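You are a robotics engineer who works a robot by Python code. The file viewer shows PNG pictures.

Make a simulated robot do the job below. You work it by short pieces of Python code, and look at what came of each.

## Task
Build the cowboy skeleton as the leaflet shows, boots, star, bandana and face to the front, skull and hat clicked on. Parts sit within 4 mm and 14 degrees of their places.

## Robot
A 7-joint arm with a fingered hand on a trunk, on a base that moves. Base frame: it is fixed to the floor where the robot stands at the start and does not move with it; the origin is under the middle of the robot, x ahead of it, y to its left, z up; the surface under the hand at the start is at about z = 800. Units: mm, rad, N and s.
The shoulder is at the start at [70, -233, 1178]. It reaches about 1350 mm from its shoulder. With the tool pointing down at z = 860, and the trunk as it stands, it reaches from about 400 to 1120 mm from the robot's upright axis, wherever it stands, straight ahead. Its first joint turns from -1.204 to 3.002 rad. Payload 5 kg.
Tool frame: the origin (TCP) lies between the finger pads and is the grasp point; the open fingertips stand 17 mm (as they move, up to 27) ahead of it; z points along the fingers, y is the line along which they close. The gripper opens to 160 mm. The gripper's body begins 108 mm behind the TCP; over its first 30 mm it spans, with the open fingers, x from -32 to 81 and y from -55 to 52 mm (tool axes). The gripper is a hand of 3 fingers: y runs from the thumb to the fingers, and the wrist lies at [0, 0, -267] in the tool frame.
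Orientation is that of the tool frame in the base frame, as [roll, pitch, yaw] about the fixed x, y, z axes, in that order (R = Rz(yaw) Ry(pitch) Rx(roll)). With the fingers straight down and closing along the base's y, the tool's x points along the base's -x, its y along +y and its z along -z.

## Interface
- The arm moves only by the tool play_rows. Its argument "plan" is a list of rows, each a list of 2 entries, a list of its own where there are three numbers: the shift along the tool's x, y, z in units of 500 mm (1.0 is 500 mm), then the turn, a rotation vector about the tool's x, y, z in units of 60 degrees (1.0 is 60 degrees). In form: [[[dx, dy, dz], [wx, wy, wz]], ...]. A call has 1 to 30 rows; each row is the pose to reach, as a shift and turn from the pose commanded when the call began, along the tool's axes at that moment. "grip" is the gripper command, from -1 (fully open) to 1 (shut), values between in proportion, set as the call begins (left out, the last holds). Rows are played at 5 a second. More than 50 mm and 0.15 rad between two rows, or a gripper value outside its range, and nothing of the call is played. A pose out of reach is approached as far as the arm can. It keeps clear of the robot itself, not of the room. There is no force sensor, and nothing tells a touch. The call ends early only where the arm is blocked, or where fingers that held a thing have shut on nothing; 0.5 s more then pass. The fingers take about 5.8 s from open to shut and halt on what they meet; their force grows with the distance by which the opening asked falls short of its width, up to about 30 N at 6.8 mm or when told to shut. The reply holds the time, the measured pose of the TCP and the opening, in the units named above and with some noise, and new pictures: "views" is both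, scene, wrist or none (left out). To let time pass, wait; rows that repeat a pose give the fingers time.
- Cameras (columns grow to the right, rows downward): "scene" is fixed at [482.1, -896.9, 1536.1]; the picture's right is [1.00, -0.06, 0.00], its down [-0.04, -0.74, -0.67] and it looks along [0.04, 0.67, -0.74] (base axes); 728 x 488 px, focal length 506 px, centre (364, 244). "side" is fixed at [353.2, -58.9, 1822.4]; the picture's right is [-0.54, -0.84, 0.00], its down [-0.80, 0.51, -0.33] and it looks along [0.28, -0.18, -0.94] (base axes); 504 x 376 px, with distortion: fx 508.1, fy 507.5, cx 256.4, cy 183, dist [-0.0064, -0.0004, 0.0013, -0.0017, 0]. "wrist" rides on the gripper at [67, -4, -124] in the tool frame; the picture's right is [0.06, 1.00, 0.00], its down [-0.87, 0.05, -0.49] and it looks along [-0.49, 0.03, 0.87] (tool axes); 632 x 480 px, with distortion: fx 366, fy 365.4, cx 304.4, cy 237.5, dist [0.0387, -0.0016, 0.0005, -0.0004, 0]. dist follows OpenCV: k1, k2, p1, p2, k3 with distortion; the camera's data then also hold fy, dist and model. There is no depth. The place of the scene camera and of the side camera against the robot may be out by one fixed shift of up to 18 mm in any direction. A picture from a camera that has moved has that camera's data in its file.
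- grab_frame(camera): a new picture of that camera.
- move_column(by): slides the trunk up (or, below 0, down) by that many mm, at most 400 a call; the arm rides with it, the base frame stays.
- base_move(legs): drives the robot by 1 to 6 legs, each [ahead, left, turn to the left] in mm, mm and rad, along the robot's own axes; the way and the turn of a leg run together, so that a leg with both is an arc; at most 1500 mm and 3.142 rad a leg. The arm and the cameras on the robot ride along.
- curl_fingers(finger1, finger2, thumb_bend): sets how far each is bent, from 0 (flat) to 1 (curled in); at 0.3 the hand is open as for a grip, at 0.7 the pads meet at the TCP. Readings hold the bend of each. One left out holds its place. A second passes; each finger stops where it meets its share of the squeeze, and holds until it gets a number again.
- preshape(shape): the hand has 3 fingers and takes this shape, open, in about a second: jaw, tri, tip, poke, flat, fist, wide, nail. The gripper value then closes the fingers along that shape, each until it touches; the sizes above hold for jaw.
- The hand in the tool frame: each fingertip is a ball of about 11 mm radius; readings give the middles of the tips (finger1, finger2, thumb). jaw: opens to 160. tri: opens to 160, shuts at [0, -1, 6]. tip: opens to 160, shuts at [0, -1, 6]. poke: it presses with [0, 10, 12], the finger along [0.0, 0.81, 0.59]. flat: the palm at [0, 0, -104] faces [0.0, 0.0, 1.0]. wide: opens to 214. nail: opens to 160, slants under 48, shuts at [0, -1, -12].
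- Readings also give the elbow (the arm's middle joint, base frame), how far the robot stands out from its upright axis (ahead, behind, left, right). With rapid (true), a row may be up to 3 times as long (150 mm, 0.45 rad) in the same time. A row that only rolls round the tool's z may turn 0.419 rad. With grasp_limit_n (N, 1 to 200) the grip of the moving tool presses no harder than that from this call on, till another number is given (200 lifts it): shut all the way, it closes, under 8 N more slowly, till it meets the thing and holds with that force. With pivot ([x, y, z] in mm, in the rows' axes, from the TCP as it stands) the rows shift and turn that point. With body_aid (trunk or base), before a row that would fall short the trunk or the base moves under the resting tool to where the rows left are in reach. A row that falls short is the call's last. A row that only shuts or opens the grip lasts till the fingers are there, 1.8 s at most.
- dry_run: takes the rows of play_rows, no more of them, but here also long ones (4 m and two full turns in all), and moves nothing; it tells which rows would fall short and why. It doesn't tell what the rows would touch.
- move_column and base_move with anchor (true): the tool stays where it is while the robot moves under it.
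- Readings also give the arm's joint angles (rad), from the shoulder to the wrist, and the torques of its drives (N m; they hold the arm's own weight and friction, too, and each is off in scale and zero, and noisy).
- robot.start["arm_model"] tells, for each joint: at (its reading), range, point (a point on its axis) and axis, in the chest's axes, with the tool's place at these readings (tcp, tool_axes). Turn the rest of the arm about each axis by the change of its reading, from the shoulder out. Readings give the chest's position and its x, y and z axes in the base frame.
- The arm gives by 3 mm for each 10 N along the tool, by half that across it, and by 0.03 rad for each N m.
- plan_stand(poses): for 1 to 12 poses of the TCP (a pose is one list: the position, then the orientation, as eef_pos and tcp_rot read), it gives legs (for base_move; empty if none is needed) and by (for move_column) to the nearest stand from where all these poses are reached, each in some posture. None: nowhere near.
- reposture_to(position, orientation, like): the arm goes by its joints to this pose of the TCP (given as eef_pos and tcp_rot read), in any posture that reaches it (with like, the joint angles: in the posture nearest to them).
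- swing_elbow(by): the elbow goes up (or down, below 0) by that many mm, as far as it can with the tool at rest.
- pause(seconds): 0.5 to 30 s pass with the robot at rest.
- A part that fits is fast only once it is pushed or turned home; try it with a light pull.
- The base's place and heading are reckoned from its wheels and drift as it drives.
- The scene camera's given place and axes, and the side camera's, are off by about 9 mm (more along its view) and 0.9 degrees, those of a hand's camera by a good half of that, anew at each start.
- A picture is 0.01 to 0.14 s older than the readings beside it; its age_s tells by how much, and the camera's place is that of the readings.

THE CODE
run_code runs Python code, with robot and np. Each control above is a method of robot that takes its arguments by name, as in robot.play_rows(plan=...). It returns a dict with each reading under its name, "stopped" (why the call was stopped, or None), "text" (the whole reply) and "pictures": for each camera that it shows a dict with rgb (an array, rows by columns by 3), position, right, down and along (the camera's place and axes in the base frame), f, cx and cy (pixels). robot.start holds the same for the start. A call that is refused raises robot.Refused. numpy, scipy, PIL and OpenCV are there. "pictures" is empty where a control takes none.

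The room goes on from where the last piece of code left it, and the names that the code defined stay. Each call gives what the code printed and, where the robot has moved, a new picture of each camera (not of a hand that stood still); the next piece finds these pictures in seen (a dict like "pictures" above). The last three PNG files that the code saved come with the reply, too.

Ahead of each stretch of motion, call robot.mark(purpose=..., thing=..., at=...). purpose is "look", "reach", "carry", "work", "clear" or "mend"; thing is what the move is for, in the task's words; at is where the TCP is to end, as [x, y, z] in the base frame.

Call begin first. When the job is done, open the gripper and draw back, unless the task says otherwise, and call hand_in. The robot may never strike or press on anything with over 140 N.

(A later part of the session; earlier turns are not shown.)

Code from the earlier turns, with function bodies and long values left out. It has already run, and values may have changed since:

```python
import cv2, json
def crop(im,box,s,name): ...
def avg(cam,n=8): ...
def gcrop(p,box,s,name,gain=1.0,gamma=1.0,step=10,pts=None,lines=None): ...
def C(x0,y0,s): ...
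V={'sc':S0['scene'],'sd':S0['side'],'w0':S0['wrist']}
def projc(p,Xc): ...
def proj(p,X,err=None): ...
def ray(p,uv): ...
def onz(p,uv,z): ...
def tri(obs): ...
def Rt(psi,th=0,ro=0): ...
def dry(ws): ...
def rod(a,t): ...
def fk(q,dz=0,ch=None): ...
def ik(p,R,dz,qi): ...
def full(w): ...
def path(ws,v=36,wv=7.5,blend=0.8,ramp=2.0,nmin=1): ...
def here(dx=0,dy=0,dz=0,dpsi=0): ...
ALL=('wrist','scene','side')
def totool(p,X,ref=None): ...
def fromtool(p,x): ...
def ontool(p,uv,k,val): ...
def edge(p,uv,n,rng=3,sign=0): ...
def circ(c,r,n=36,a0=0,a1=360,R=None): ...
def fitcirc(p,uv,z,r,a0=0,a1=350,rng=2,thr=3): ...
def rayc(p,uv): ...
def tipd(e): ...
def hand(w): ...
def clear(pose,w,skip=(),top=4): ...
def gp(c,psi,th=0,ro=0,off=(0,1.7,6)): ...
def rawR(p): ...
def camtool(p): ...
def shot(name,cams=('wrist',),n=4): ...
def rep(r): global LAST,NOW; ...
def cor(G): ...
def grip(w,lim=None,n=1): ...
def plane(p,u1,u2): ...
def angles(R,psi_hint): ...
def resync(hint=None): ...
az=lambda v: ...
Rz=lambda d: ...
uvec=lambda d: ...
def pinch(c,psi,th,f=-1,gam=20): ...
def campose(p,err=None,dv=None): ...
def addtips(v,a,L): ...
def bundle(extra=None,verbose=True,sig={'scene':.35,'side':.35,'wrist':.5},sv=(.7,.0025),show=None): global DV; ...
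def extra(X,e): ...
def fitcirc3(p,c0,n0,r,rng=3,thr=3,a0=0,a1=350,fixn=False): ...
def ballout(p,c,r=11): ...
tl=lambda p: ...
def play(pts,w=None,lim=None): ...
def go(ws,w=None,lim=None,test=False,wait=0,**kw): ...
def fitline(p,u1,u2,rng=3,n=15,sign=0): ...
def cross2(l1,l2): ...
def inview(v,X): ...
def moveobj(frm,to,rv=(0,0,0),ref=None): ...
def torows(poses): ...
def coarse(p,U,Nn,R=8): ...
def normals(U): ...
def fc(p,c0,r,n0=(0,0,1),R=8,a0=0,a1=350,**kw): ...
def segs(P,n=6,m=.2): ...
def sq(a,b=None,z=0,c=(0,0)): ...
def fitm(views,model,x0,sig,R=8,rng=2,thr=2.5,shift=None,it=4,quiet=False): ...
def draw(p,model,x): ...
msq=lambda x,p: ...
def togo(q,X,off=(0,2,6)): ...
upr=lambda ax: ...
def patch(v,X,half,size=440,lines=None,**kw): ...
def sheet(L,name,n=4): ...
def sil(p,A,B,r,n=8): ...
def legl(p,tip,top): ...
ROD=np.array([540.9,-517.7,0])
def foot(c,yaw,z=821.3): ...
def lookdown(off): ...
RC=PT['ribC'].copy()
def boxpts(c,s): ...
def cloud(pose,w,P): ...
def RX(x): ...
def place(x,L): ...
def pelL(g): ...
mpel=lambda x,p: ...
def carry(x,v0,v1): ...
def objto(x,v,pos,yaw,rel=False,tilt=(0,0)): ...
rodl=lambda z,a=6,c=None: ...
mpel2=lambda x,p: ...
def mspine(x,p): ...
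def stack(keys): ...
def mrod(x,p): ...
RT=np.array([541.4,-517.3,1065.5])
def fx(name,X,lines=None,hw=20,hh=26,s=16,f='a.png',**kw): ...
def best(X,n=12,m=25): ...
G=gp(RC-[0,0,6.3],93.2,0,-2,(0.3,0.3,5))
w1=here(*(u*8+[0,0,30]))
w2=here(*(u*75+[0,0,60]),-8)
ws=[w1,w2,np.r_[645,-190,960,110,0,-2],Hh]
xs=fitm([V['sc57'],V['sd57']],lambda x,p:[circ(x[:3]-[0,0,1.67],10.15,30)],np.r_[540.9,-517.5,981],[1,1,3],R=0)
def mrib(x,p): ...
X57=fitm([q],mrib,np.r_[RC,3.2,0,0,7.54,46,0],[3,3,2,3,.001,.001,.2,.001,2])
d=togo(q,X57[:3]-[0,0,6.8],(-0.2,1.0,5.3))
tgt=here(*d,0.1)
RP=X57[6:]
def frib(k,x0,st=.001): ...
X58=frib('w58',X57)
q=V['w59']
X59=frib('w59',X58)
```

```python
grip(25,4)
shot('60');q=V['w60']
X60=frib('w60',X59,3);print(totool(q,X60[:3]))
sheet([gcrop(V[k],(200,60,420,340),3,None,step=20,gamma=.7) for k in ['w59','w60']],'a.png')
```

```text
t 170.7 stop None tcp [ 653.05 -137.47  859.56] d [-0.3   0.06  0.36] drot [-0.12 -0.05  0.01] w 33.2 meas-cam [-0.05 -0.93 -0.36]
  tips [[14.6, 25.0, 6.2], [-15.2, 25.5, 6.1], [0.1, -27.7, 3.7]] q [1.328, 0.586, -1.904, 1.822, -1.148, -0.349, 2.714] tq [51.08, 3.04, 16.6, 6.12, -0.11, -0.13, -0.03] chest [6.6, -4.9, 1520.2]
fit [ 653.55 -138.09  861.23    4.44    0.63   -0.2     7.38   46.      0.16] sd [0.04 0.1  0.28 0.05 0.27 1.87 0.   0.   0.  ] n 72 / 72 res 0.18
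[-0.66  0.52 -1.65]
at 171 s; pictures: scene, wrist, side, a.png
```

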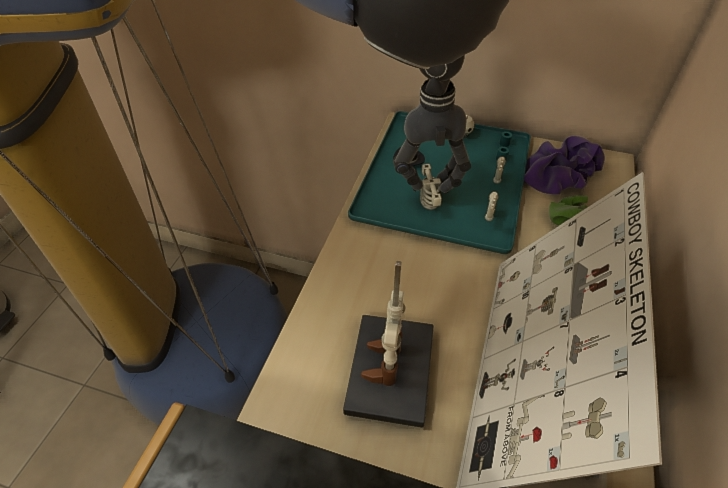

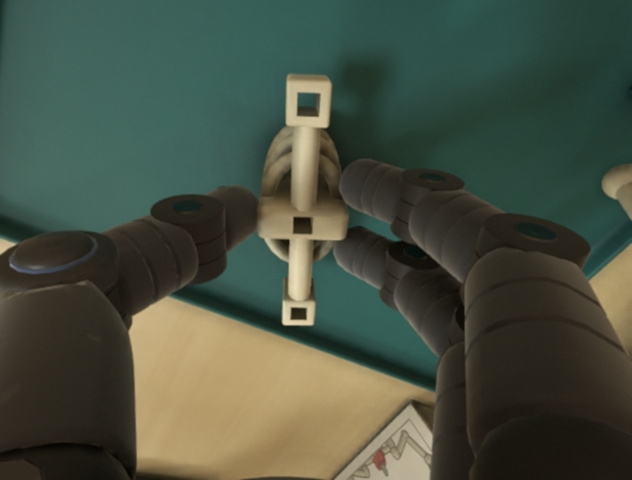

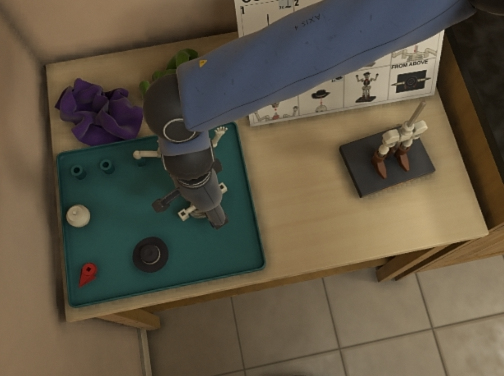

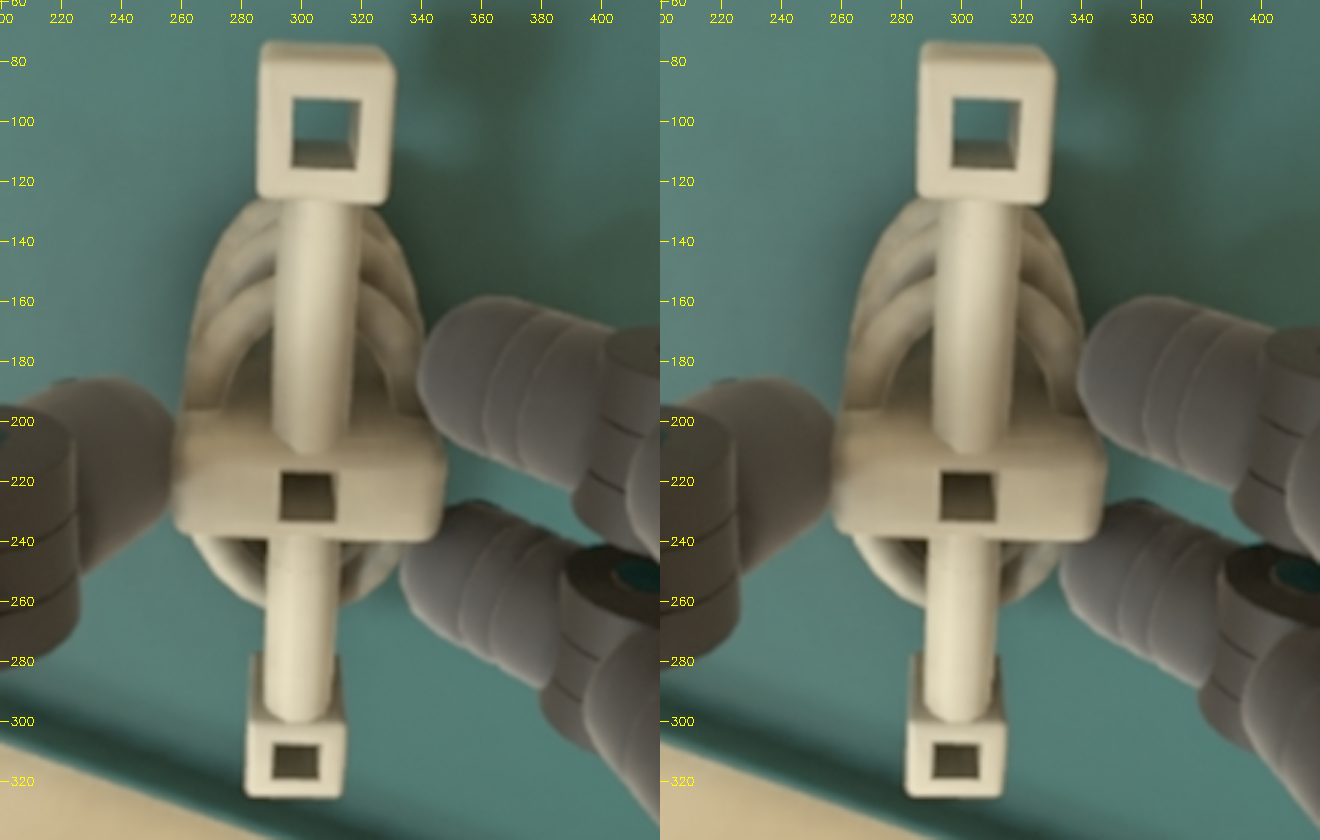

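```python
robot.mark(purpose='carry',thing='ribcage',at=[541.0,-517.5,1035.0])
go([here(0,0,28)],v=12)
shot('61',ALL);q=V['w61']
X61=frib('w61',carry(X60[:6],V['w60'],q),3);print(totool(q,X61[:3]))
sheet([gcrop(V[k],(200,60,420,340),3,None,step=20,gamma=.7) for k in ['w60','w61']],'a.png')
```

```text
t 172.0 stop None tcp [ 653.13 -136.93  886.49] d [-0.23  0.6  -0.71] drot [-0.14 -0.06 -0.03] w 33.1 meas-cam [ 0.87 -0.07 -0.29]
  tips [[14.6, 25.0, 6.2], [-15.2, 25.5, 6.1], [0.1, -27.7, 3.7]] q [1.354, 0.597, -1.883, 1.859, -1.189, -0.333, 2.744] tq [50.69, 3.03, 16.97, 5.97, -0.1, -0.07, -0.09] chest [6.6, -4.9, 1520.2]
fit [ 653.68 -137.6   888.2     4.43    1.52   -0.08    7.38   46.      0.16] sd [0.04 0.1  0.29 0.06 0.27 1.83 0.   0.   0.  ] n 72 / 72 res 0.17
[-0.71  0.58 -1.69]
at 172 s; pictures: scene, wrist, side, a.png
```

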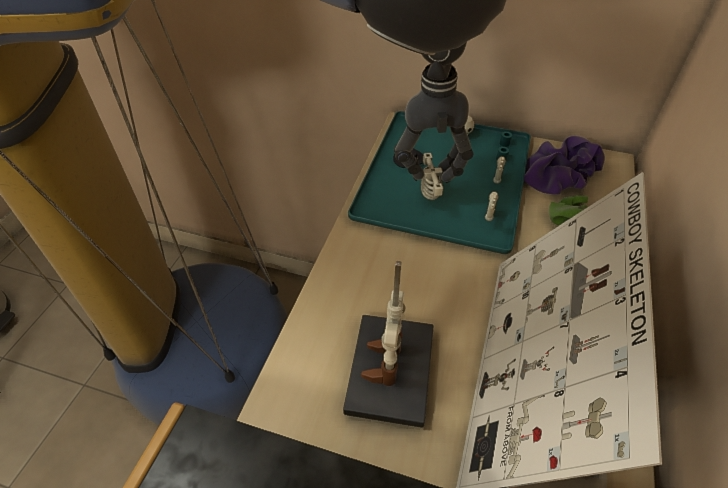

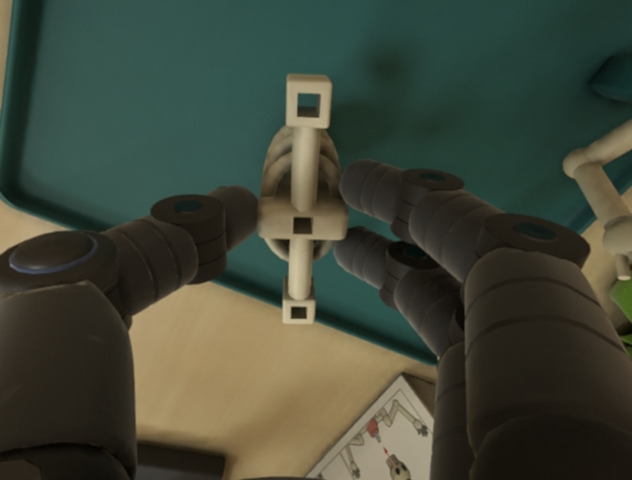

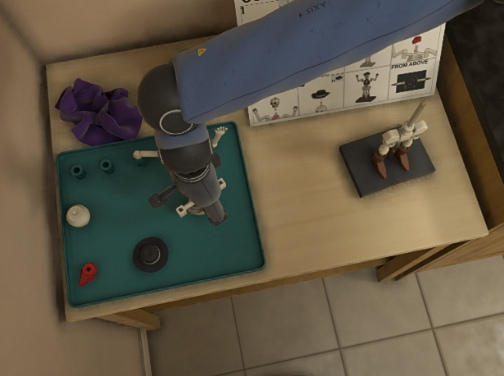

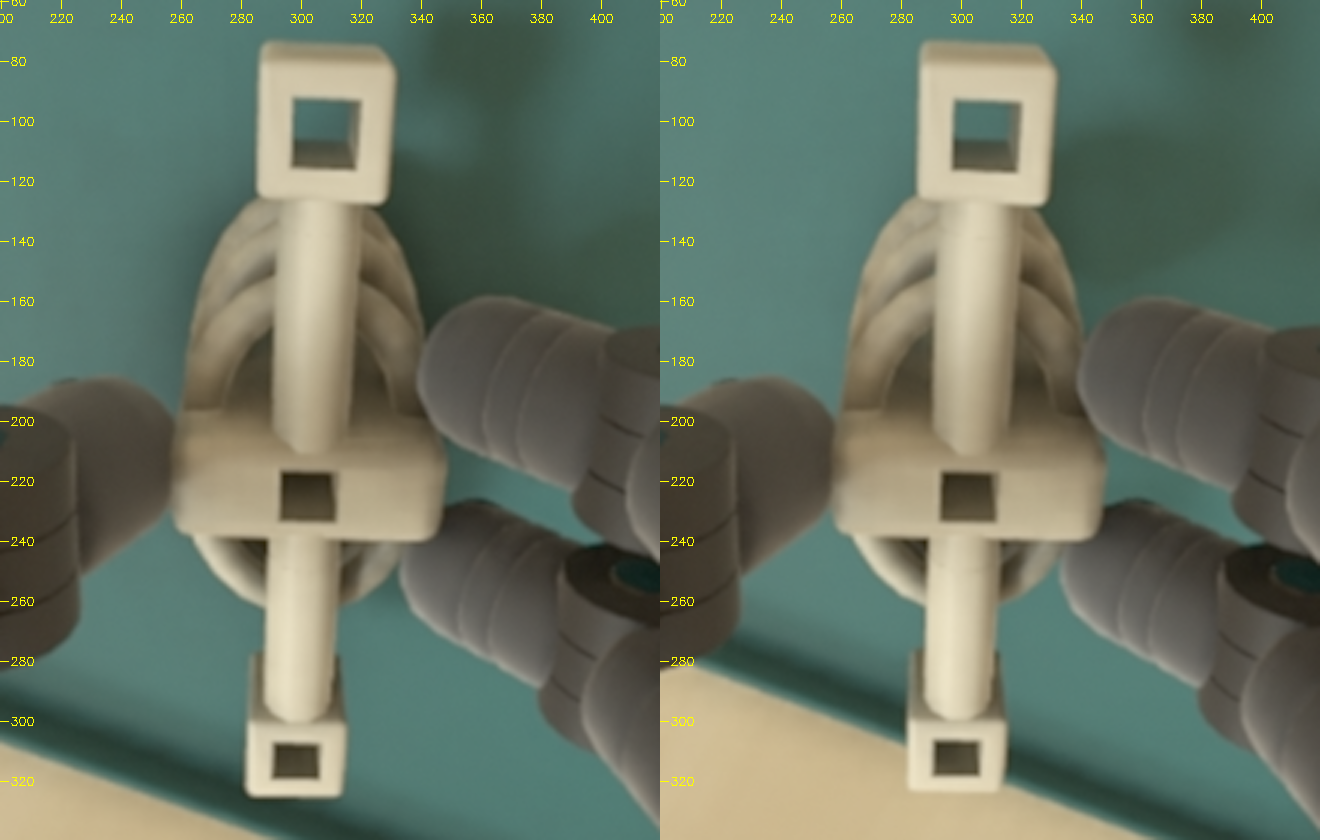

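```python
def ell(a,b,z,t0,t1,n=10):
    t=np.radians(np.linspace(t0,t1,n));return np.c_[a*np.cos(t),b*np.sin(t),0*t+z]
def mrib2(x,p): return mrib(x,p)+place(x,[ell(x[9],x[10],x[11],25,58),ell(x[9],x[10],x[11],122,155)])
Y58=fitm([V['w58']],mrib2,np.r_[X58,19.5,29,-50],[1,1,1,1,.001,.001,.001,.001,.001,2,4,.01],R=0,rng=4)
RP2=Y58[6:]
def frib2(k,x0,R=0): return fitm([V[k]],mrib2,np.r_[x0[:6],RP2],[3,3,2,5,4,4]+[.001]*6,R=R)
Y58b=frib2('w58',Y58);Y57=frib2('w57',X57);Y60=frib2('w60',X60);Y61=frib2('w61',X61)
sheet([gcrop(V[k],(240,60,380,340),4,None,step=20,gamma=.7,lines=draw(V[k],mrib2,y)) for k,y in [('w58',Y58),('w61',Y61)]],'a.png')
X6=Y61[:6].copy();X6[4:]-=Y58b[4:6];print(X6)
H=objto(X6,q,[540.8,-518.0,1065.5+56+16],167.2);print(H)
ws=[np.r_[640,-170,985,112,0,-2],np.r_[565,-440,1152,240,H[4:]],H]
pts=go(ws,test=True)
```

```text
fit [ 653.88 -137.28  860.17    3.27    0.      0.      7.38   46.      0.16   18.4    30.17  -50.  ] sd [0.03 0.06 0.12 0.05 0.   0.   0.   0.   0.   0.16 0.27 0.01] n 92 / 92 res 0.19
fit [ 653.78 -136.86  861.52    3.34    1.3    -1.11    7.38   46.      0.16   18.4    30.17  -50.  ] sd [0.03 0.06 0.16 0.04 0.12 0.1  0.   0.   0.   0.   0.   0.  ] n 92 / 92 res 0.18
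fit [ 654.35 -138.56  861.75    3.38    1.42   -0.66    7.38   46.      0.16   18.4    30.17  -50.  ] sd [0.04 0.06 0.2  0.05 0.13 0.11 0.   0.   0.   0.   0.   0.  ] n 92 / 92 res 0.18
fit [ 653.51 -137.89  861.84    4.46    1.22   -0.79    7.38   46.      0.16   18.4    30.17  -50.  ] sd [0.03 0.06 0.16 0.05 0.12 0.11 0.   0.   0.   0.   0.   0.  ] n 92 / 92 res 0.19
fit [ 653.65 -137.46  888.62    4.44    1.88   -0.23    7.38   46.      0.16   18.4    30.17  -50.  ] sd [0.03 0.06 0.16 0.05 0.12 0.11 0.   0.   0.   0.   0.   0.  ] n 92 / 92 res 0.21
[ 653.65 -137.46  888.62    4.44    0.58    0.88]
[ 541.12 -518.64 1135.36  256.03    0.78   -2.89]
25 rows: every row is in reach
at 172 s; pictures: scene, wrist, side, a.png
```

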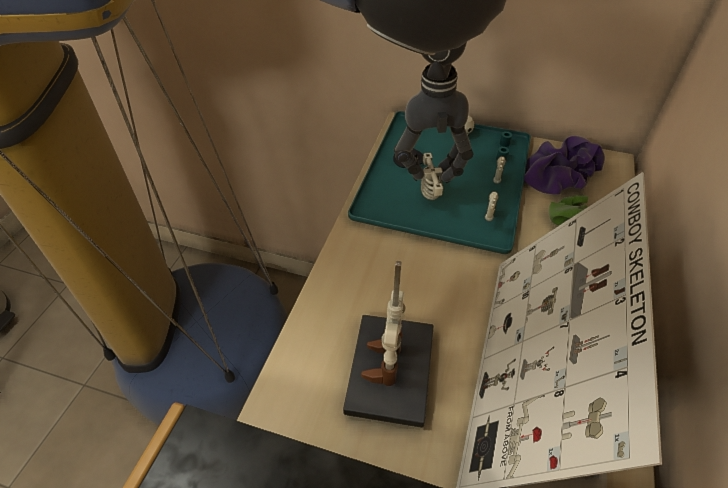

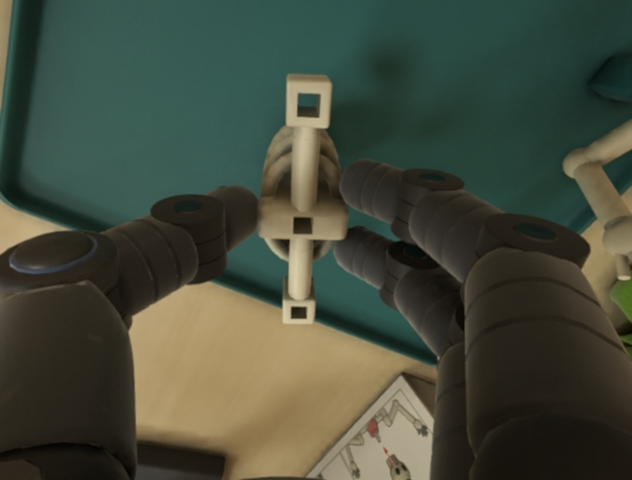

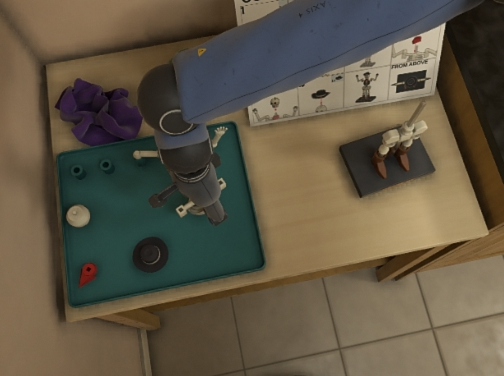

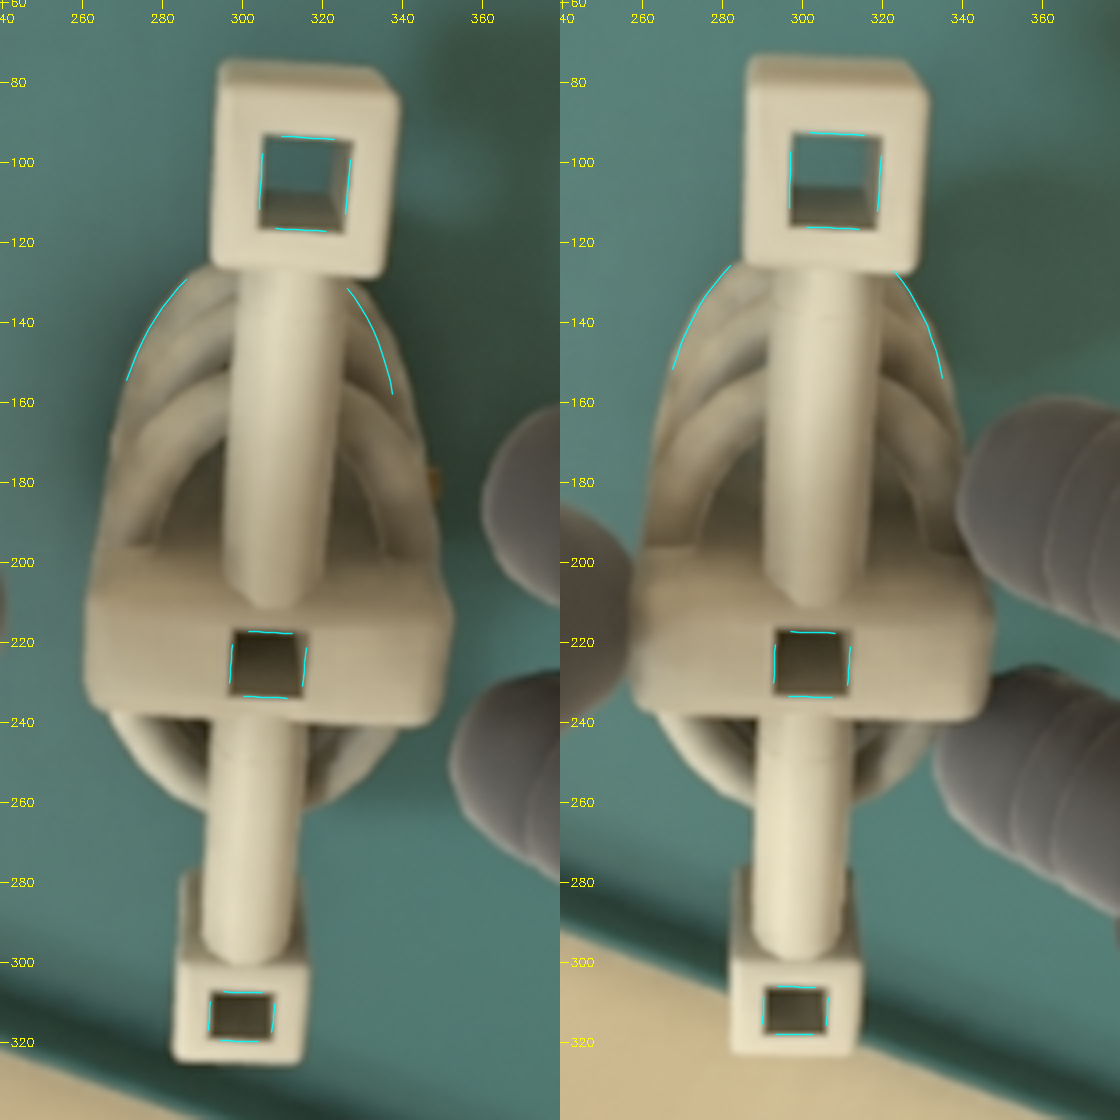

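```python
X6[4:]=(0.9,0.6)
H=objto(X6,q,[540.8,-518.0,1065.5+56+16],167.2);print(H)
ws=[np.r_[640,-170,985,112,0,-2],np.r_[565,-440,1152,240,H[4:]],H]
go(ws)
shot('62',ALL);q=V['w62']
Y62=frib2('w62',carry(Y61[:6],V['w61'],q));print(carry(Y61[:6],V['w61'],q),totool(q,Y62[:3]),totool(V['w61'],Y61[:3]))
X62=frib('w62',Y62,3)
fx('62',RT+[0,0,45],mrib(X62,0),hw=45,hh=60,s=8)
```

```text
[ 541.13 -518.63 1135.36  256.03    1.08   -2.6 ]
t 177.6 stop None tcp [ 542.09 -518.45 1135.22] d [ 0.96  0.17 -0.14] drot [-0.12  0.18  0.07] w 33.1 meas-cam [ 0.21 -1.75 -0.82]
  tips [[14.6, 25.0, 6.2], [-15.2, 25.5, 6.1], [0.1, -27.7, 3.7]] q [1.993, 1.353, -2.107, 2.128, -1.435, 0.054, -0.578] tq [28.91, -15.54, 17.64, 1.28, -0.3, -0.13, -0.11] chest [4.4, -9.6, 1518.7]
fit [ 541.75 -517.89 1137.55  167.29   -1.      1.22    7.38   46.      0.16   18.4    30.17  -50.  ] sd [0.03 0.06 0.16 0.04 0.11 0.12 0.   0.   0.   0.   0.   0.  ] n 92 / 92 res 0.2
[ 541.76 -517.82 1137.36  167.28   -0.81    1.26] [-0.51  0.57 -2.3 ] [-0.57  0.57 -2.1 ]
fit [ 541.76 -517.69 1136.98  167.27   -0.53    1.06    7.38   46.      0.16] sd [0.03 0.11 0.29 0.05 0.48 1.79 0.   0.   0.  ] n 72 / 72 res 0.16
at 178 s; pictures: scene, wrist, side, a.png
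```

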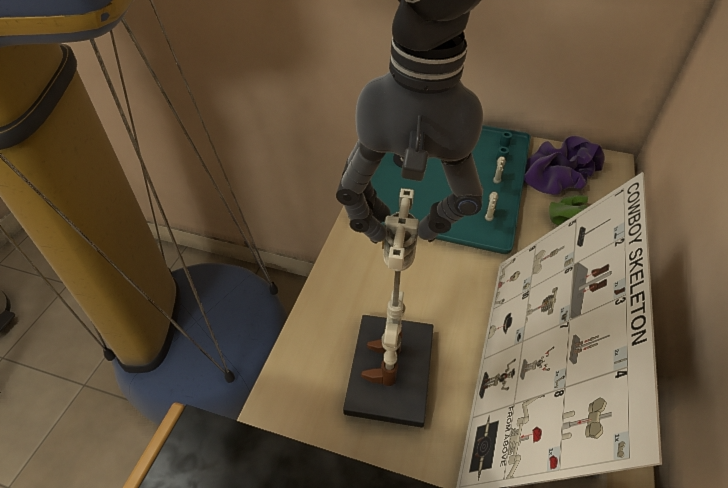

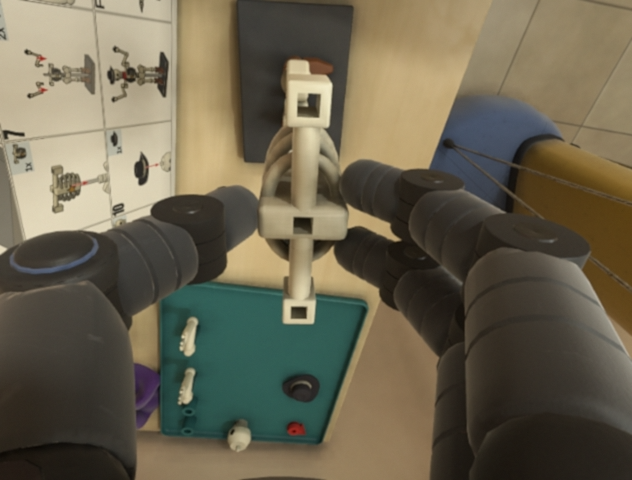

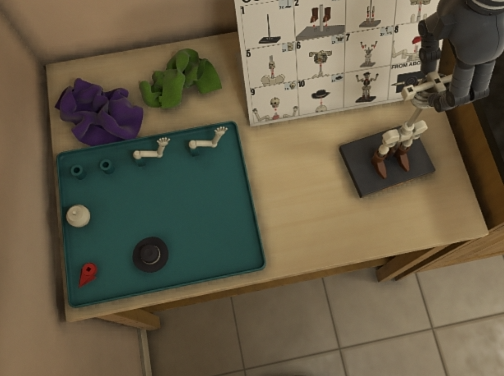

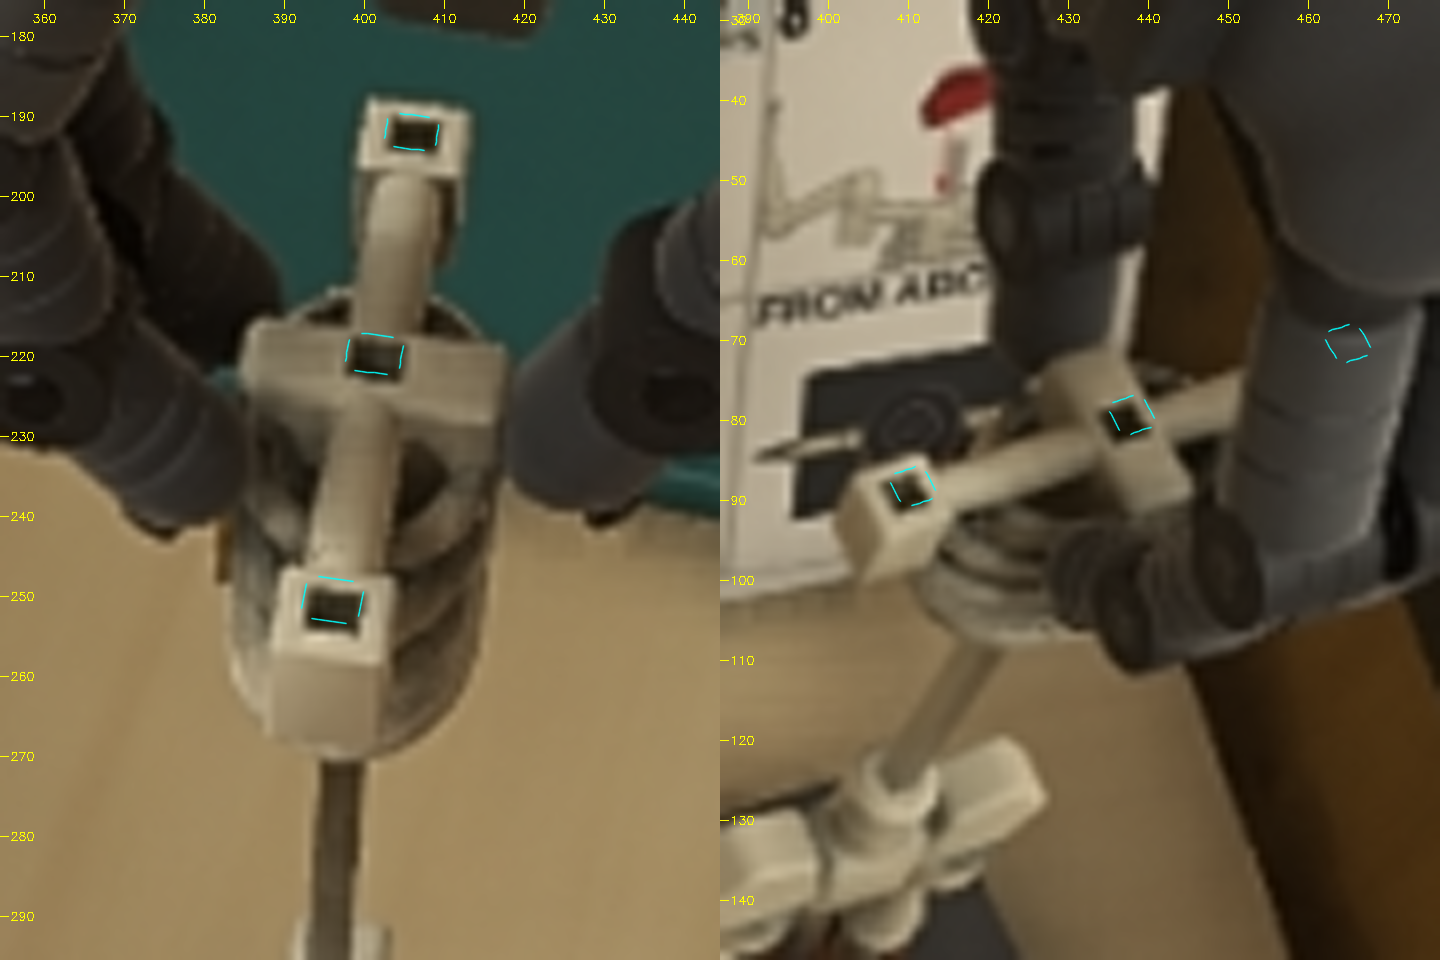

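```python
def mribF(x,p):
    L=sq(7.5)+sq(7.5,c=(0,-46))
    if p['cam']=='scene':L+=sq(7.5,c=(0,46))+[ell(x[6],x[7],-53,5,175,40)]
    else:L+=[ell(x[6],x[7],-53,255,335,20)]
    return place(x,L)
F62=fitm([V['sc62'],V['sd62']],mribF,np.r_[X62[:3]+[0,0.3,-1.2],167.3,0,0,19.5,31],[2,2,2,3,3,3,2,3],R=0,rng=3)
fx('62',RT+[0,0,45],None,hw=45,hh=60,s=8)
L=[]
for k in ('sc62','sd62'):
    p=V[k];u=proj(p,RT+[0,0,45]).round().astype(int);L.append(gcrop(p,(u[0]-40,u[1]-55,u[0]+40,u[1]+50),9,None,lines=draw(p,mribF,F62)))
sheet(L,'a.png')
print('bottom',place(F62,[np.array([[0,0,-56.]])])[0]-RT)
```

```text
fit [ 542.2  -516.65 1134.47  167.26    0.1     0.12   18.43   27.54] sd [0.07 0.08 0.11 0.11 0.14 0.18 0.16 0.18] n 180 / 180 res 0.13
bottom [[ 0.69  0.74 12.97]]
at 178 s; pictures: a.png
```

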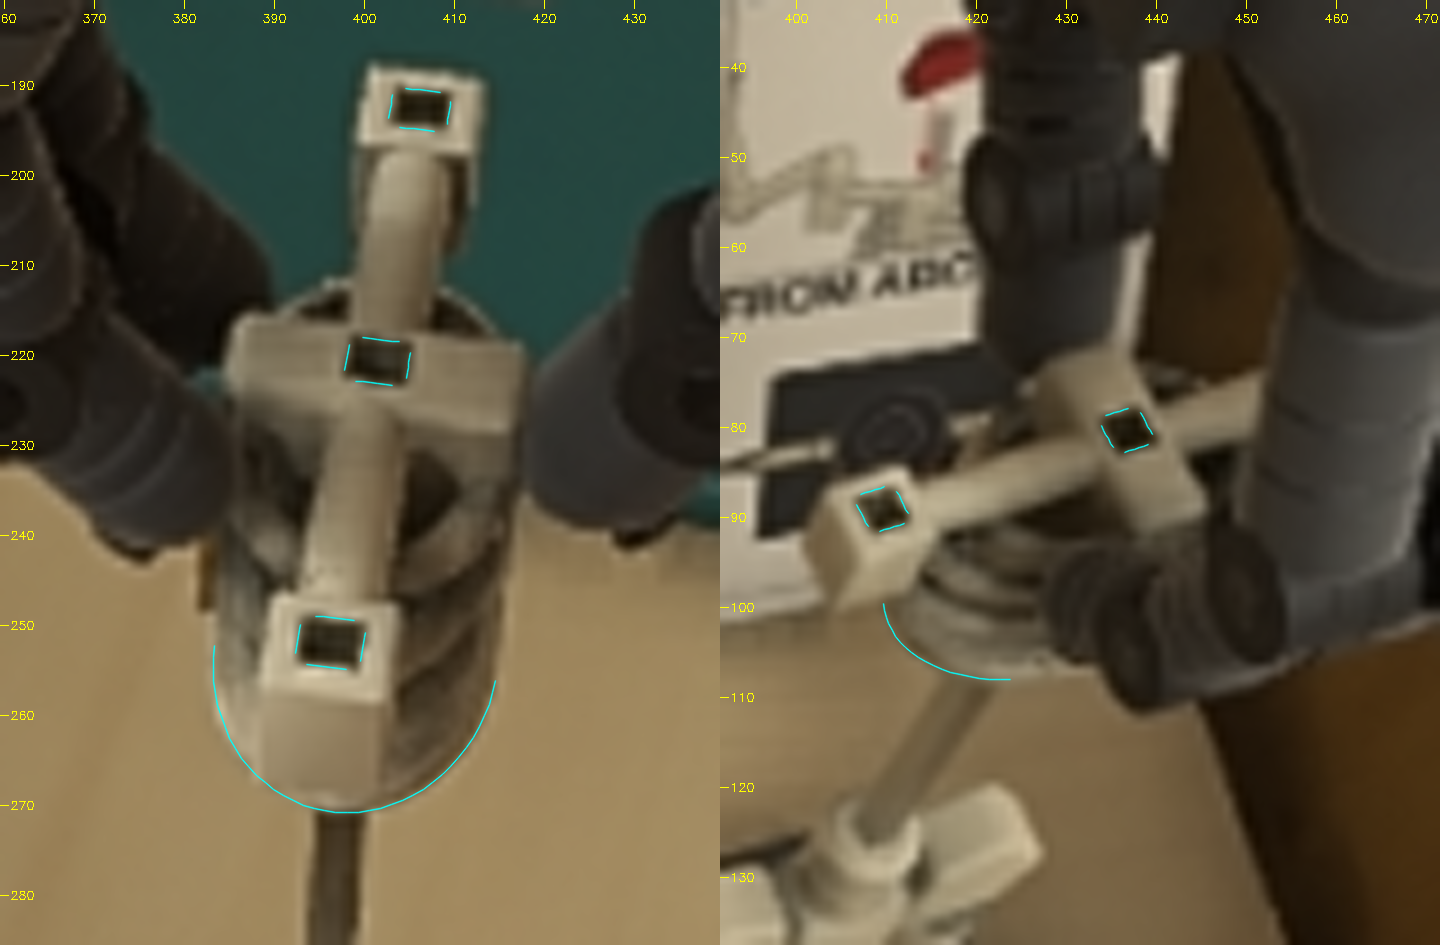

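```python
go([here(-0.3,-0.7,-9),here(-0.3,-0.7,-28)],v=[8,6],blend=.5)
shot('63',ALL);q=V['w63']
Y63=frib2('w63',carry(Y62[:6],V['w62'],q));print(totool(q,Y63[:3]))
F63=fitm([V['sc63'],V['sd63']],mribF,F62+[-.5,-.7,-28,0,0,0,0,0],[2,2,2,3,3,3,.01,.01],R=0,rng=3)
print('bottom',place(F63,[np.array([[0,0,-56.]])])[0]-RT)
```

```text
t 179.2 stop None tcp [ 541.4  -520.   1107.08] d [ 0.57 -0.68 -0.28] drot [-0.23  0.22 -0.01] w 33.1 meas-cam [0.3  0.5  0.92]
  tips [[14.6, 25.0, 6.2], [-15.2, 25.5, 6.1], [0.1, -27.7, 3.7]] q [1.986, 1.346, -2.162, 2.117, -1.381, 0.024, -0.585] tq [28.99, -15.42, 17.75, 1.92, -0.18, -0.1, -0.06] chest [4.5, -8.8, 1518.1]
fit [ 540.98 -519.52 1109.52  167.2    -0.57    0.96    7.38   46.      0.16   18.4    30.17  -50.  ] sd [0.03 0.06 0.16 0.04 0.11 0.11 0.   0.   0.   0.   0.   0.  ] n 92 / 92 res 0.17
[-0.41  0.63 -2.4 ]
fit [ 541.55 -518.07 1107.45  167.29    0.54    0.15   18.43   27.54] sd [0.08 0.08 0.11 0.12 0.14 0.17 0.01 0.01] n 180 / 180 res 0.15
bottom [[ -0.    -0.24 -14.05]]
at 179 s; pictures: scene, wrist, side
```

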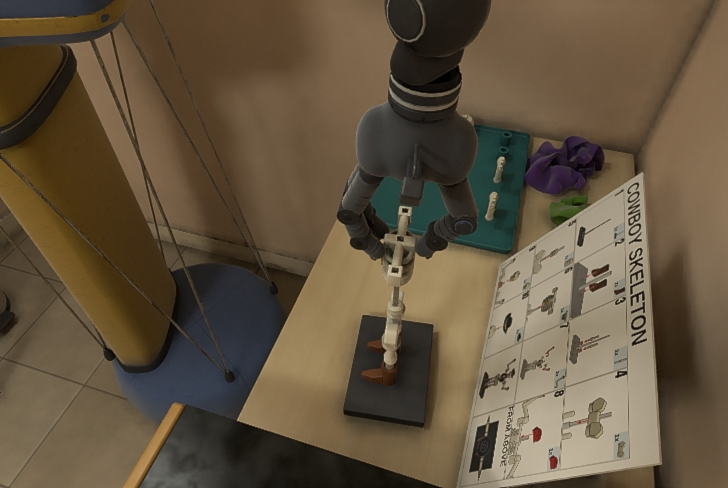

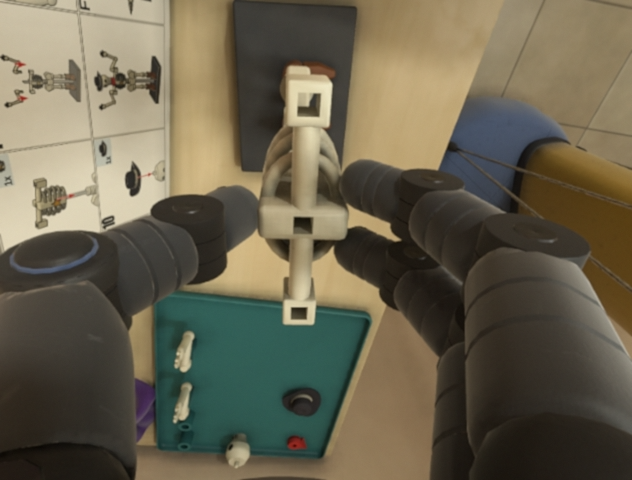

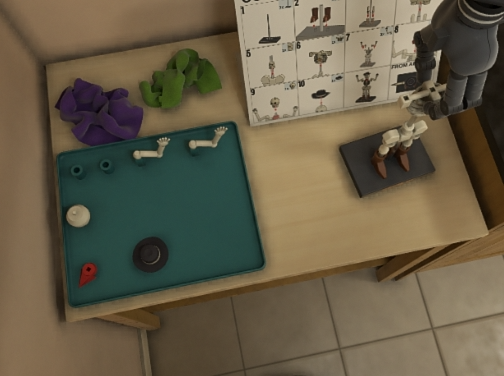

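```python
go([here(-0.1,0.6,-22),here(-0.3,0.6,-71)],v=[10,11],blend=.5)
shot('64',ALL);q=V['w64']
Y64=frib2('w64',carry(Y63[:6],V['w63'],q));print(totool(q,Y64[:3]))
F64=fitm([V['sc64'],V['sd64']],mribF,F63+[-.3,.6,-71,0,0,0,0,0],[2,2,2,3,3,3,.01,.01],R=0,rng=3)
fx('64',RT+[0,0,-55],mrib(np.r_[F64[:6],RP],0),hw=45,hh=60,s=8)
AA=np.array([772.5,-181.5,861]);AB=np.array([813.1,-75.1,860.7])
o=np.r_[uvec(249)[:2]*30,0]
BA=best(AA+o,10);BB=best(AB+o,10);print(BA,BB)
sheet([patch(b[1],AA+o,65,380) for b in BA[:8]]+[patch(b[1],AB+o,65,380) for b in BB[:8]],'b.png')
```

```text
t 181.3 stop None tcp [ 540.37 -518.69 1035.82] d [-0.16  0.03 -0.54] drot [-0.08 -0.23 -0.12] w 32.9 meas-cam [0.23 0.19 0.28]
  tips [[14.6, 25.0, 6.2], [-15.2, 25.5, 6.1], [0.1, -27.7, 3.7]] q [1.869, 1.319, -2.21, 2.077, -1.241, -0.063, -0.611] tq [30.21, -11.52, 17.23, 2.84, -0.09, -0.06, -0.04] chest [4.9, -9.8, 1519.5]
fit [ 539.99 -518.35 1038.18  167.18   -0.79    0.28    7.38   46.      0.16   18.4    30.17  -50.  ] sd [0.03 0.06 0.18 0.04 0.13 0.11 0.   0.   0.   0.   0.   0.  ] n 86 / 92 res 0.16
[-0.29  0.55 -2.33]
fit [ 540.89 -517.21 1036.22  167.43   -0.15   -0.5    18.43   27.54] sd [0.09 0.11 0.16 0.14 0.21 0.25 0.01 0.01] n 168 / 180 res 0.23
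[(197, 'w48', [57.0, 290.0]), (197, 'w48b', [57.0, 290.0]), (208, 'w51', [75.0, 274.0]), (224, 'w59', [496.0, 367.0]), (224, 'w60', [496.0, 367.0]), (225, 'w58', [498.0, 369.0]), (241, 'w57', [464.0, 322.0]), (241, 'w61', [472.0, 330.0]), (370, 'w0', [174.0, 191.0]), (370, 'w1', [174.0, 192.0])] [(161, 'w49', [313.0, 398.0]), (161, 'w50', [313.0, 398.0]), (186, 'w48', [308.0, 332.0]), (186, 'w48b', [308.0, 332.0]), (198, 'w19', [580.0, 356.0]), (198, 'w51', [307.0, 315.0]), (203, 'w17', [559.0, 353.0]), (370, 'w0', [286.0, 234.0]), (370, 'w1', [285.0, 235.0]), (485, 'w9', [55.0, 267.0])]
at 181 s; pictures: scene, wrist, side, a.png, b.png
```

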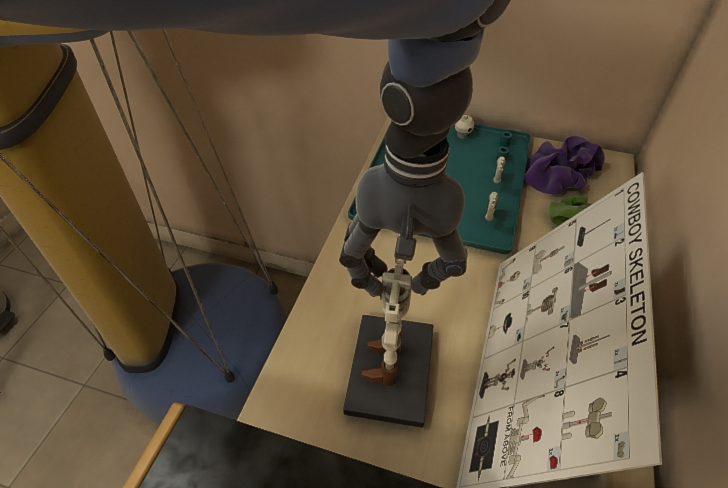

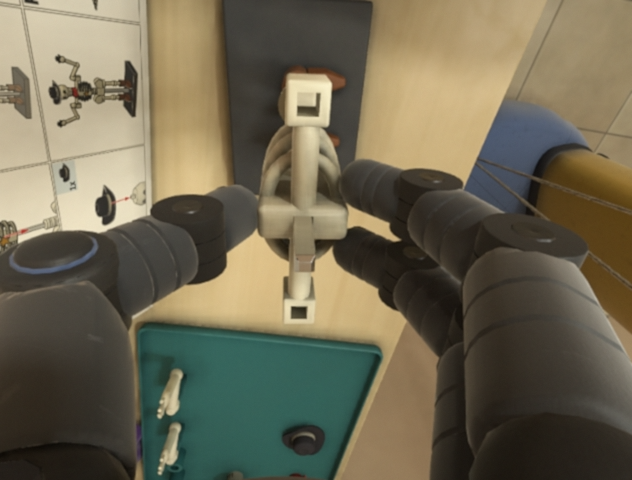

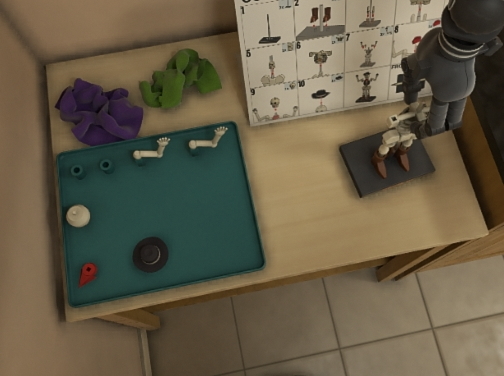

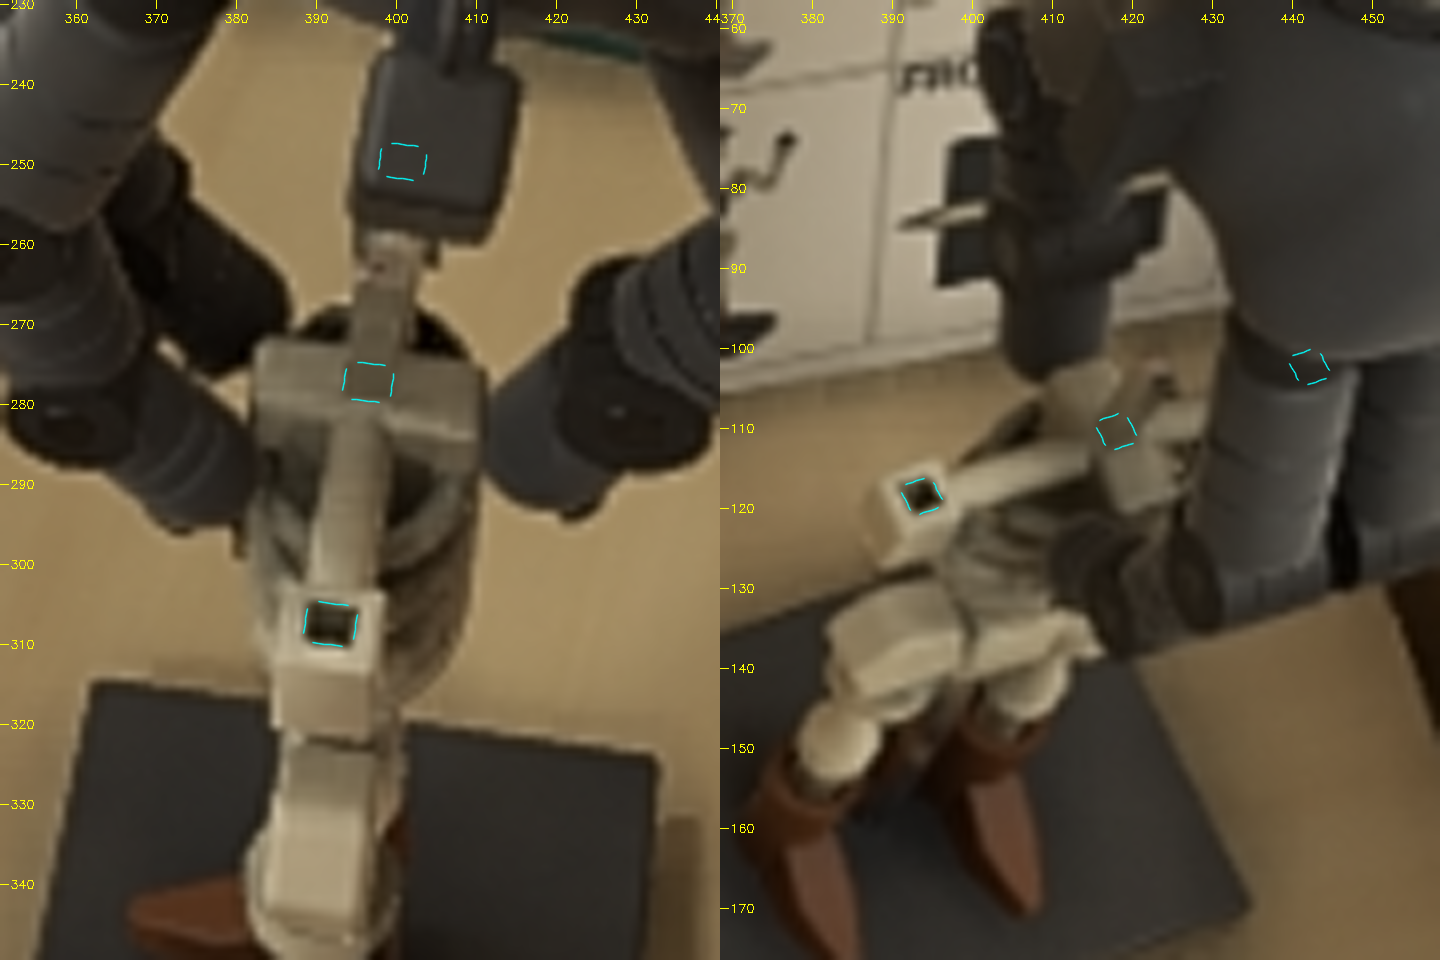

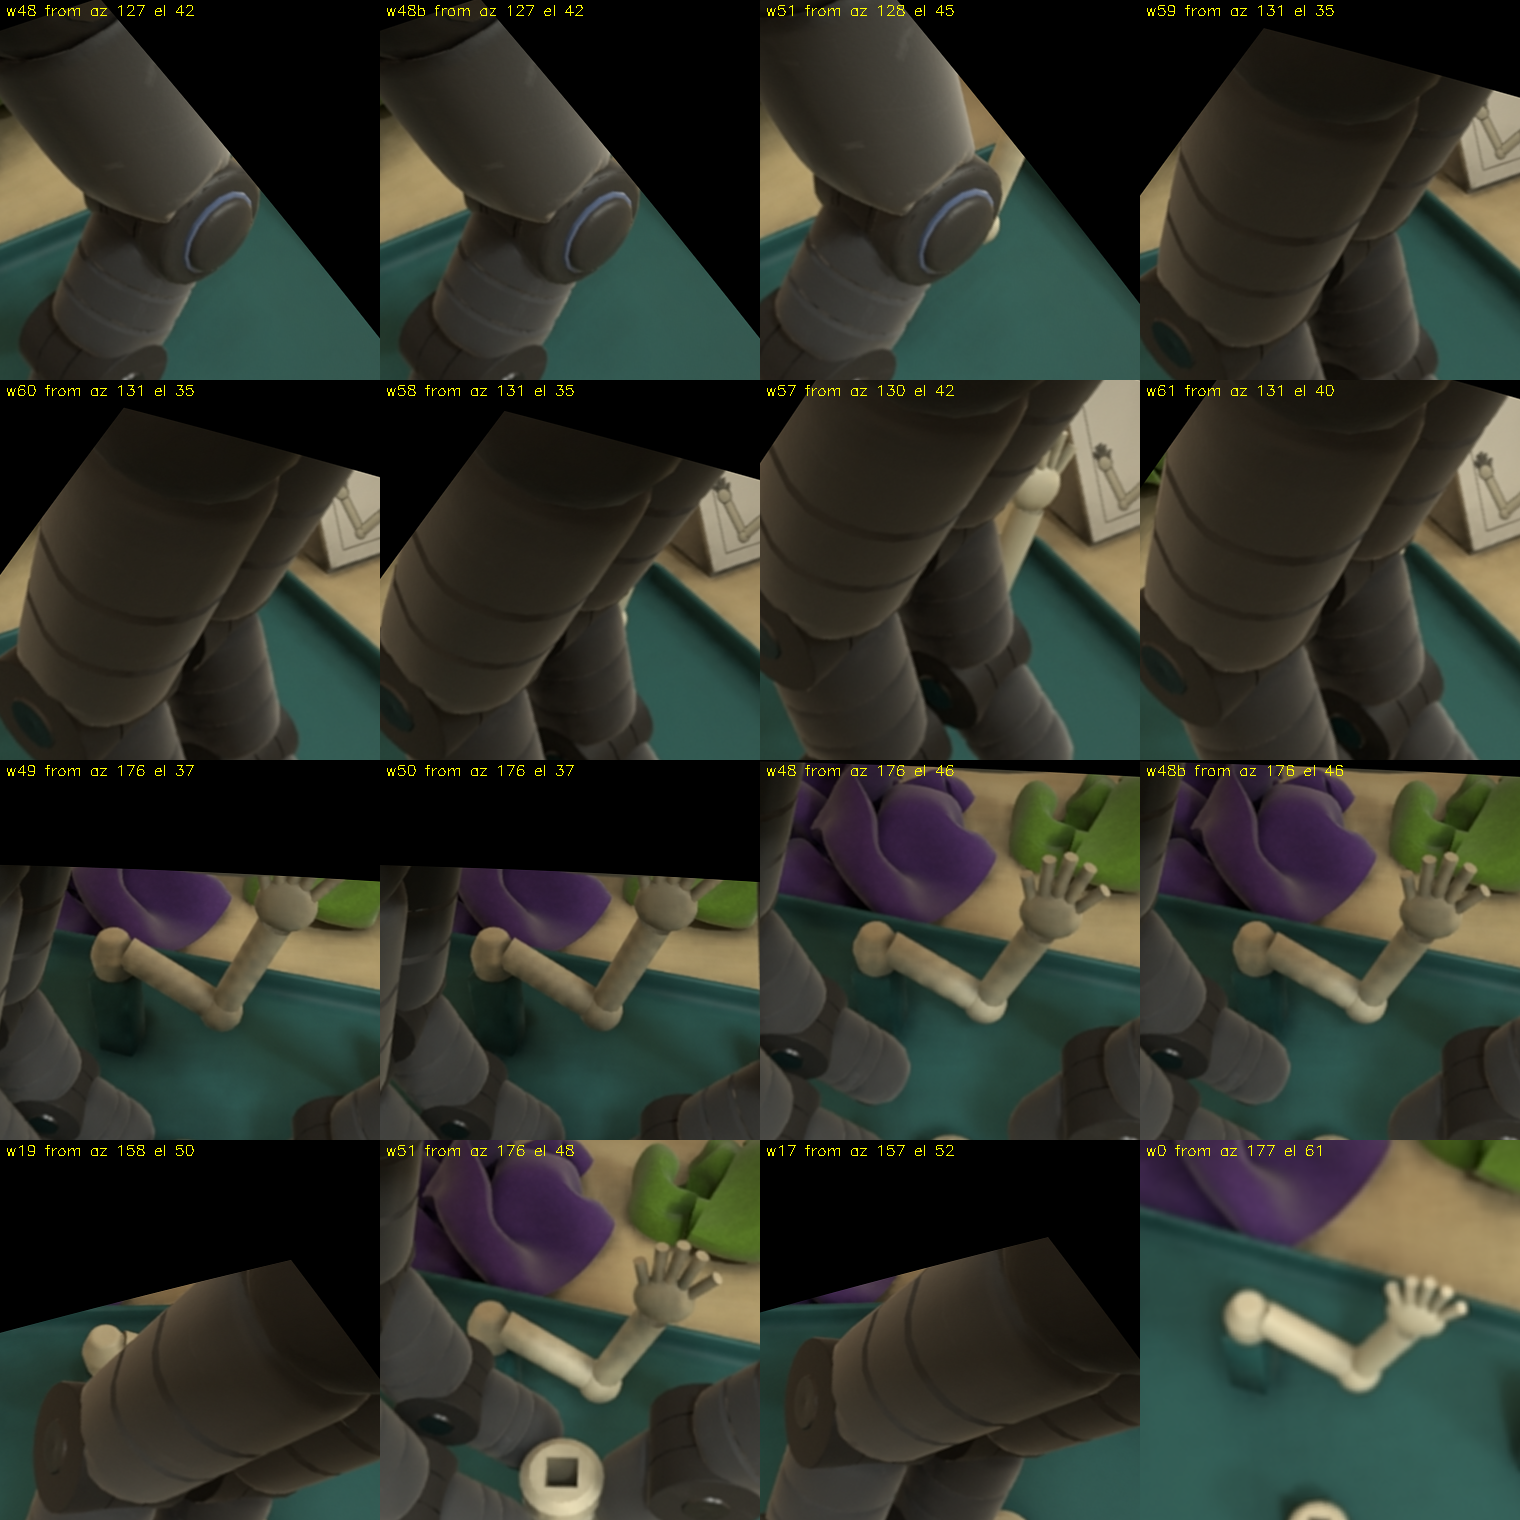

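```python
def planeview(k,O,a,u0,u1,z0,z1,s=9,gamma=.7):
    p=V[k];e=np.r_[uvec(a)[:2],0];U=np.arange(u0,u1,1/s);Z=np.arange(z1,z0,-1/s)
    X=np.r_[O[:2],0]+U[None,:,None]*e+Z[:,None,None]*np.array([0,0,1.]);M=proj(p,X).astype(np.float32)
    c=cv2.remap(p['f32'],M[...,0],M[...,1],cv2.INTER_CUBIC);c=(255*np.clip(c/255,0,1)**gamma).astype(np.uint8)
    for u in range(int(np.ceil(u0/10))*10,int(u1),10):
        for z in range(int(np.ceil(z0/10))*10,int(z1),10):cv2.circle(c,(int((u-u0)*s),int((z1-z)*s)),1,(0,255,255),-1)
        cv2.putText(c,str(u),(int((u-u0)*s)-8,12),0,.4,(255,255,0),1)
    for z in range(int(np.ceil(z0/10))*10,int(z1),10):cv2.putText(c,str(z),(2,int((z1-z)*s)+4),0,.4,(255,255,0),1)
    return c
sheet([planeview(k,AB,249,-22,85,800,925,7) for k in('w49','w48')],'a.png')
sheet([gcrop(V['w49'],(330,300,430,430),7,None,gamma=.55),gcrop(V['w48'],(310,240,410,370),7,None,gamma=.55)],'b.png')
sheet([patch(k,A+o,60,380) for A in (AA,AB) for k in ('w0','w64','sd62','sc57')],'c.png')
```

```text
at 181 s; pictures: a.png, b.png, c.png
```

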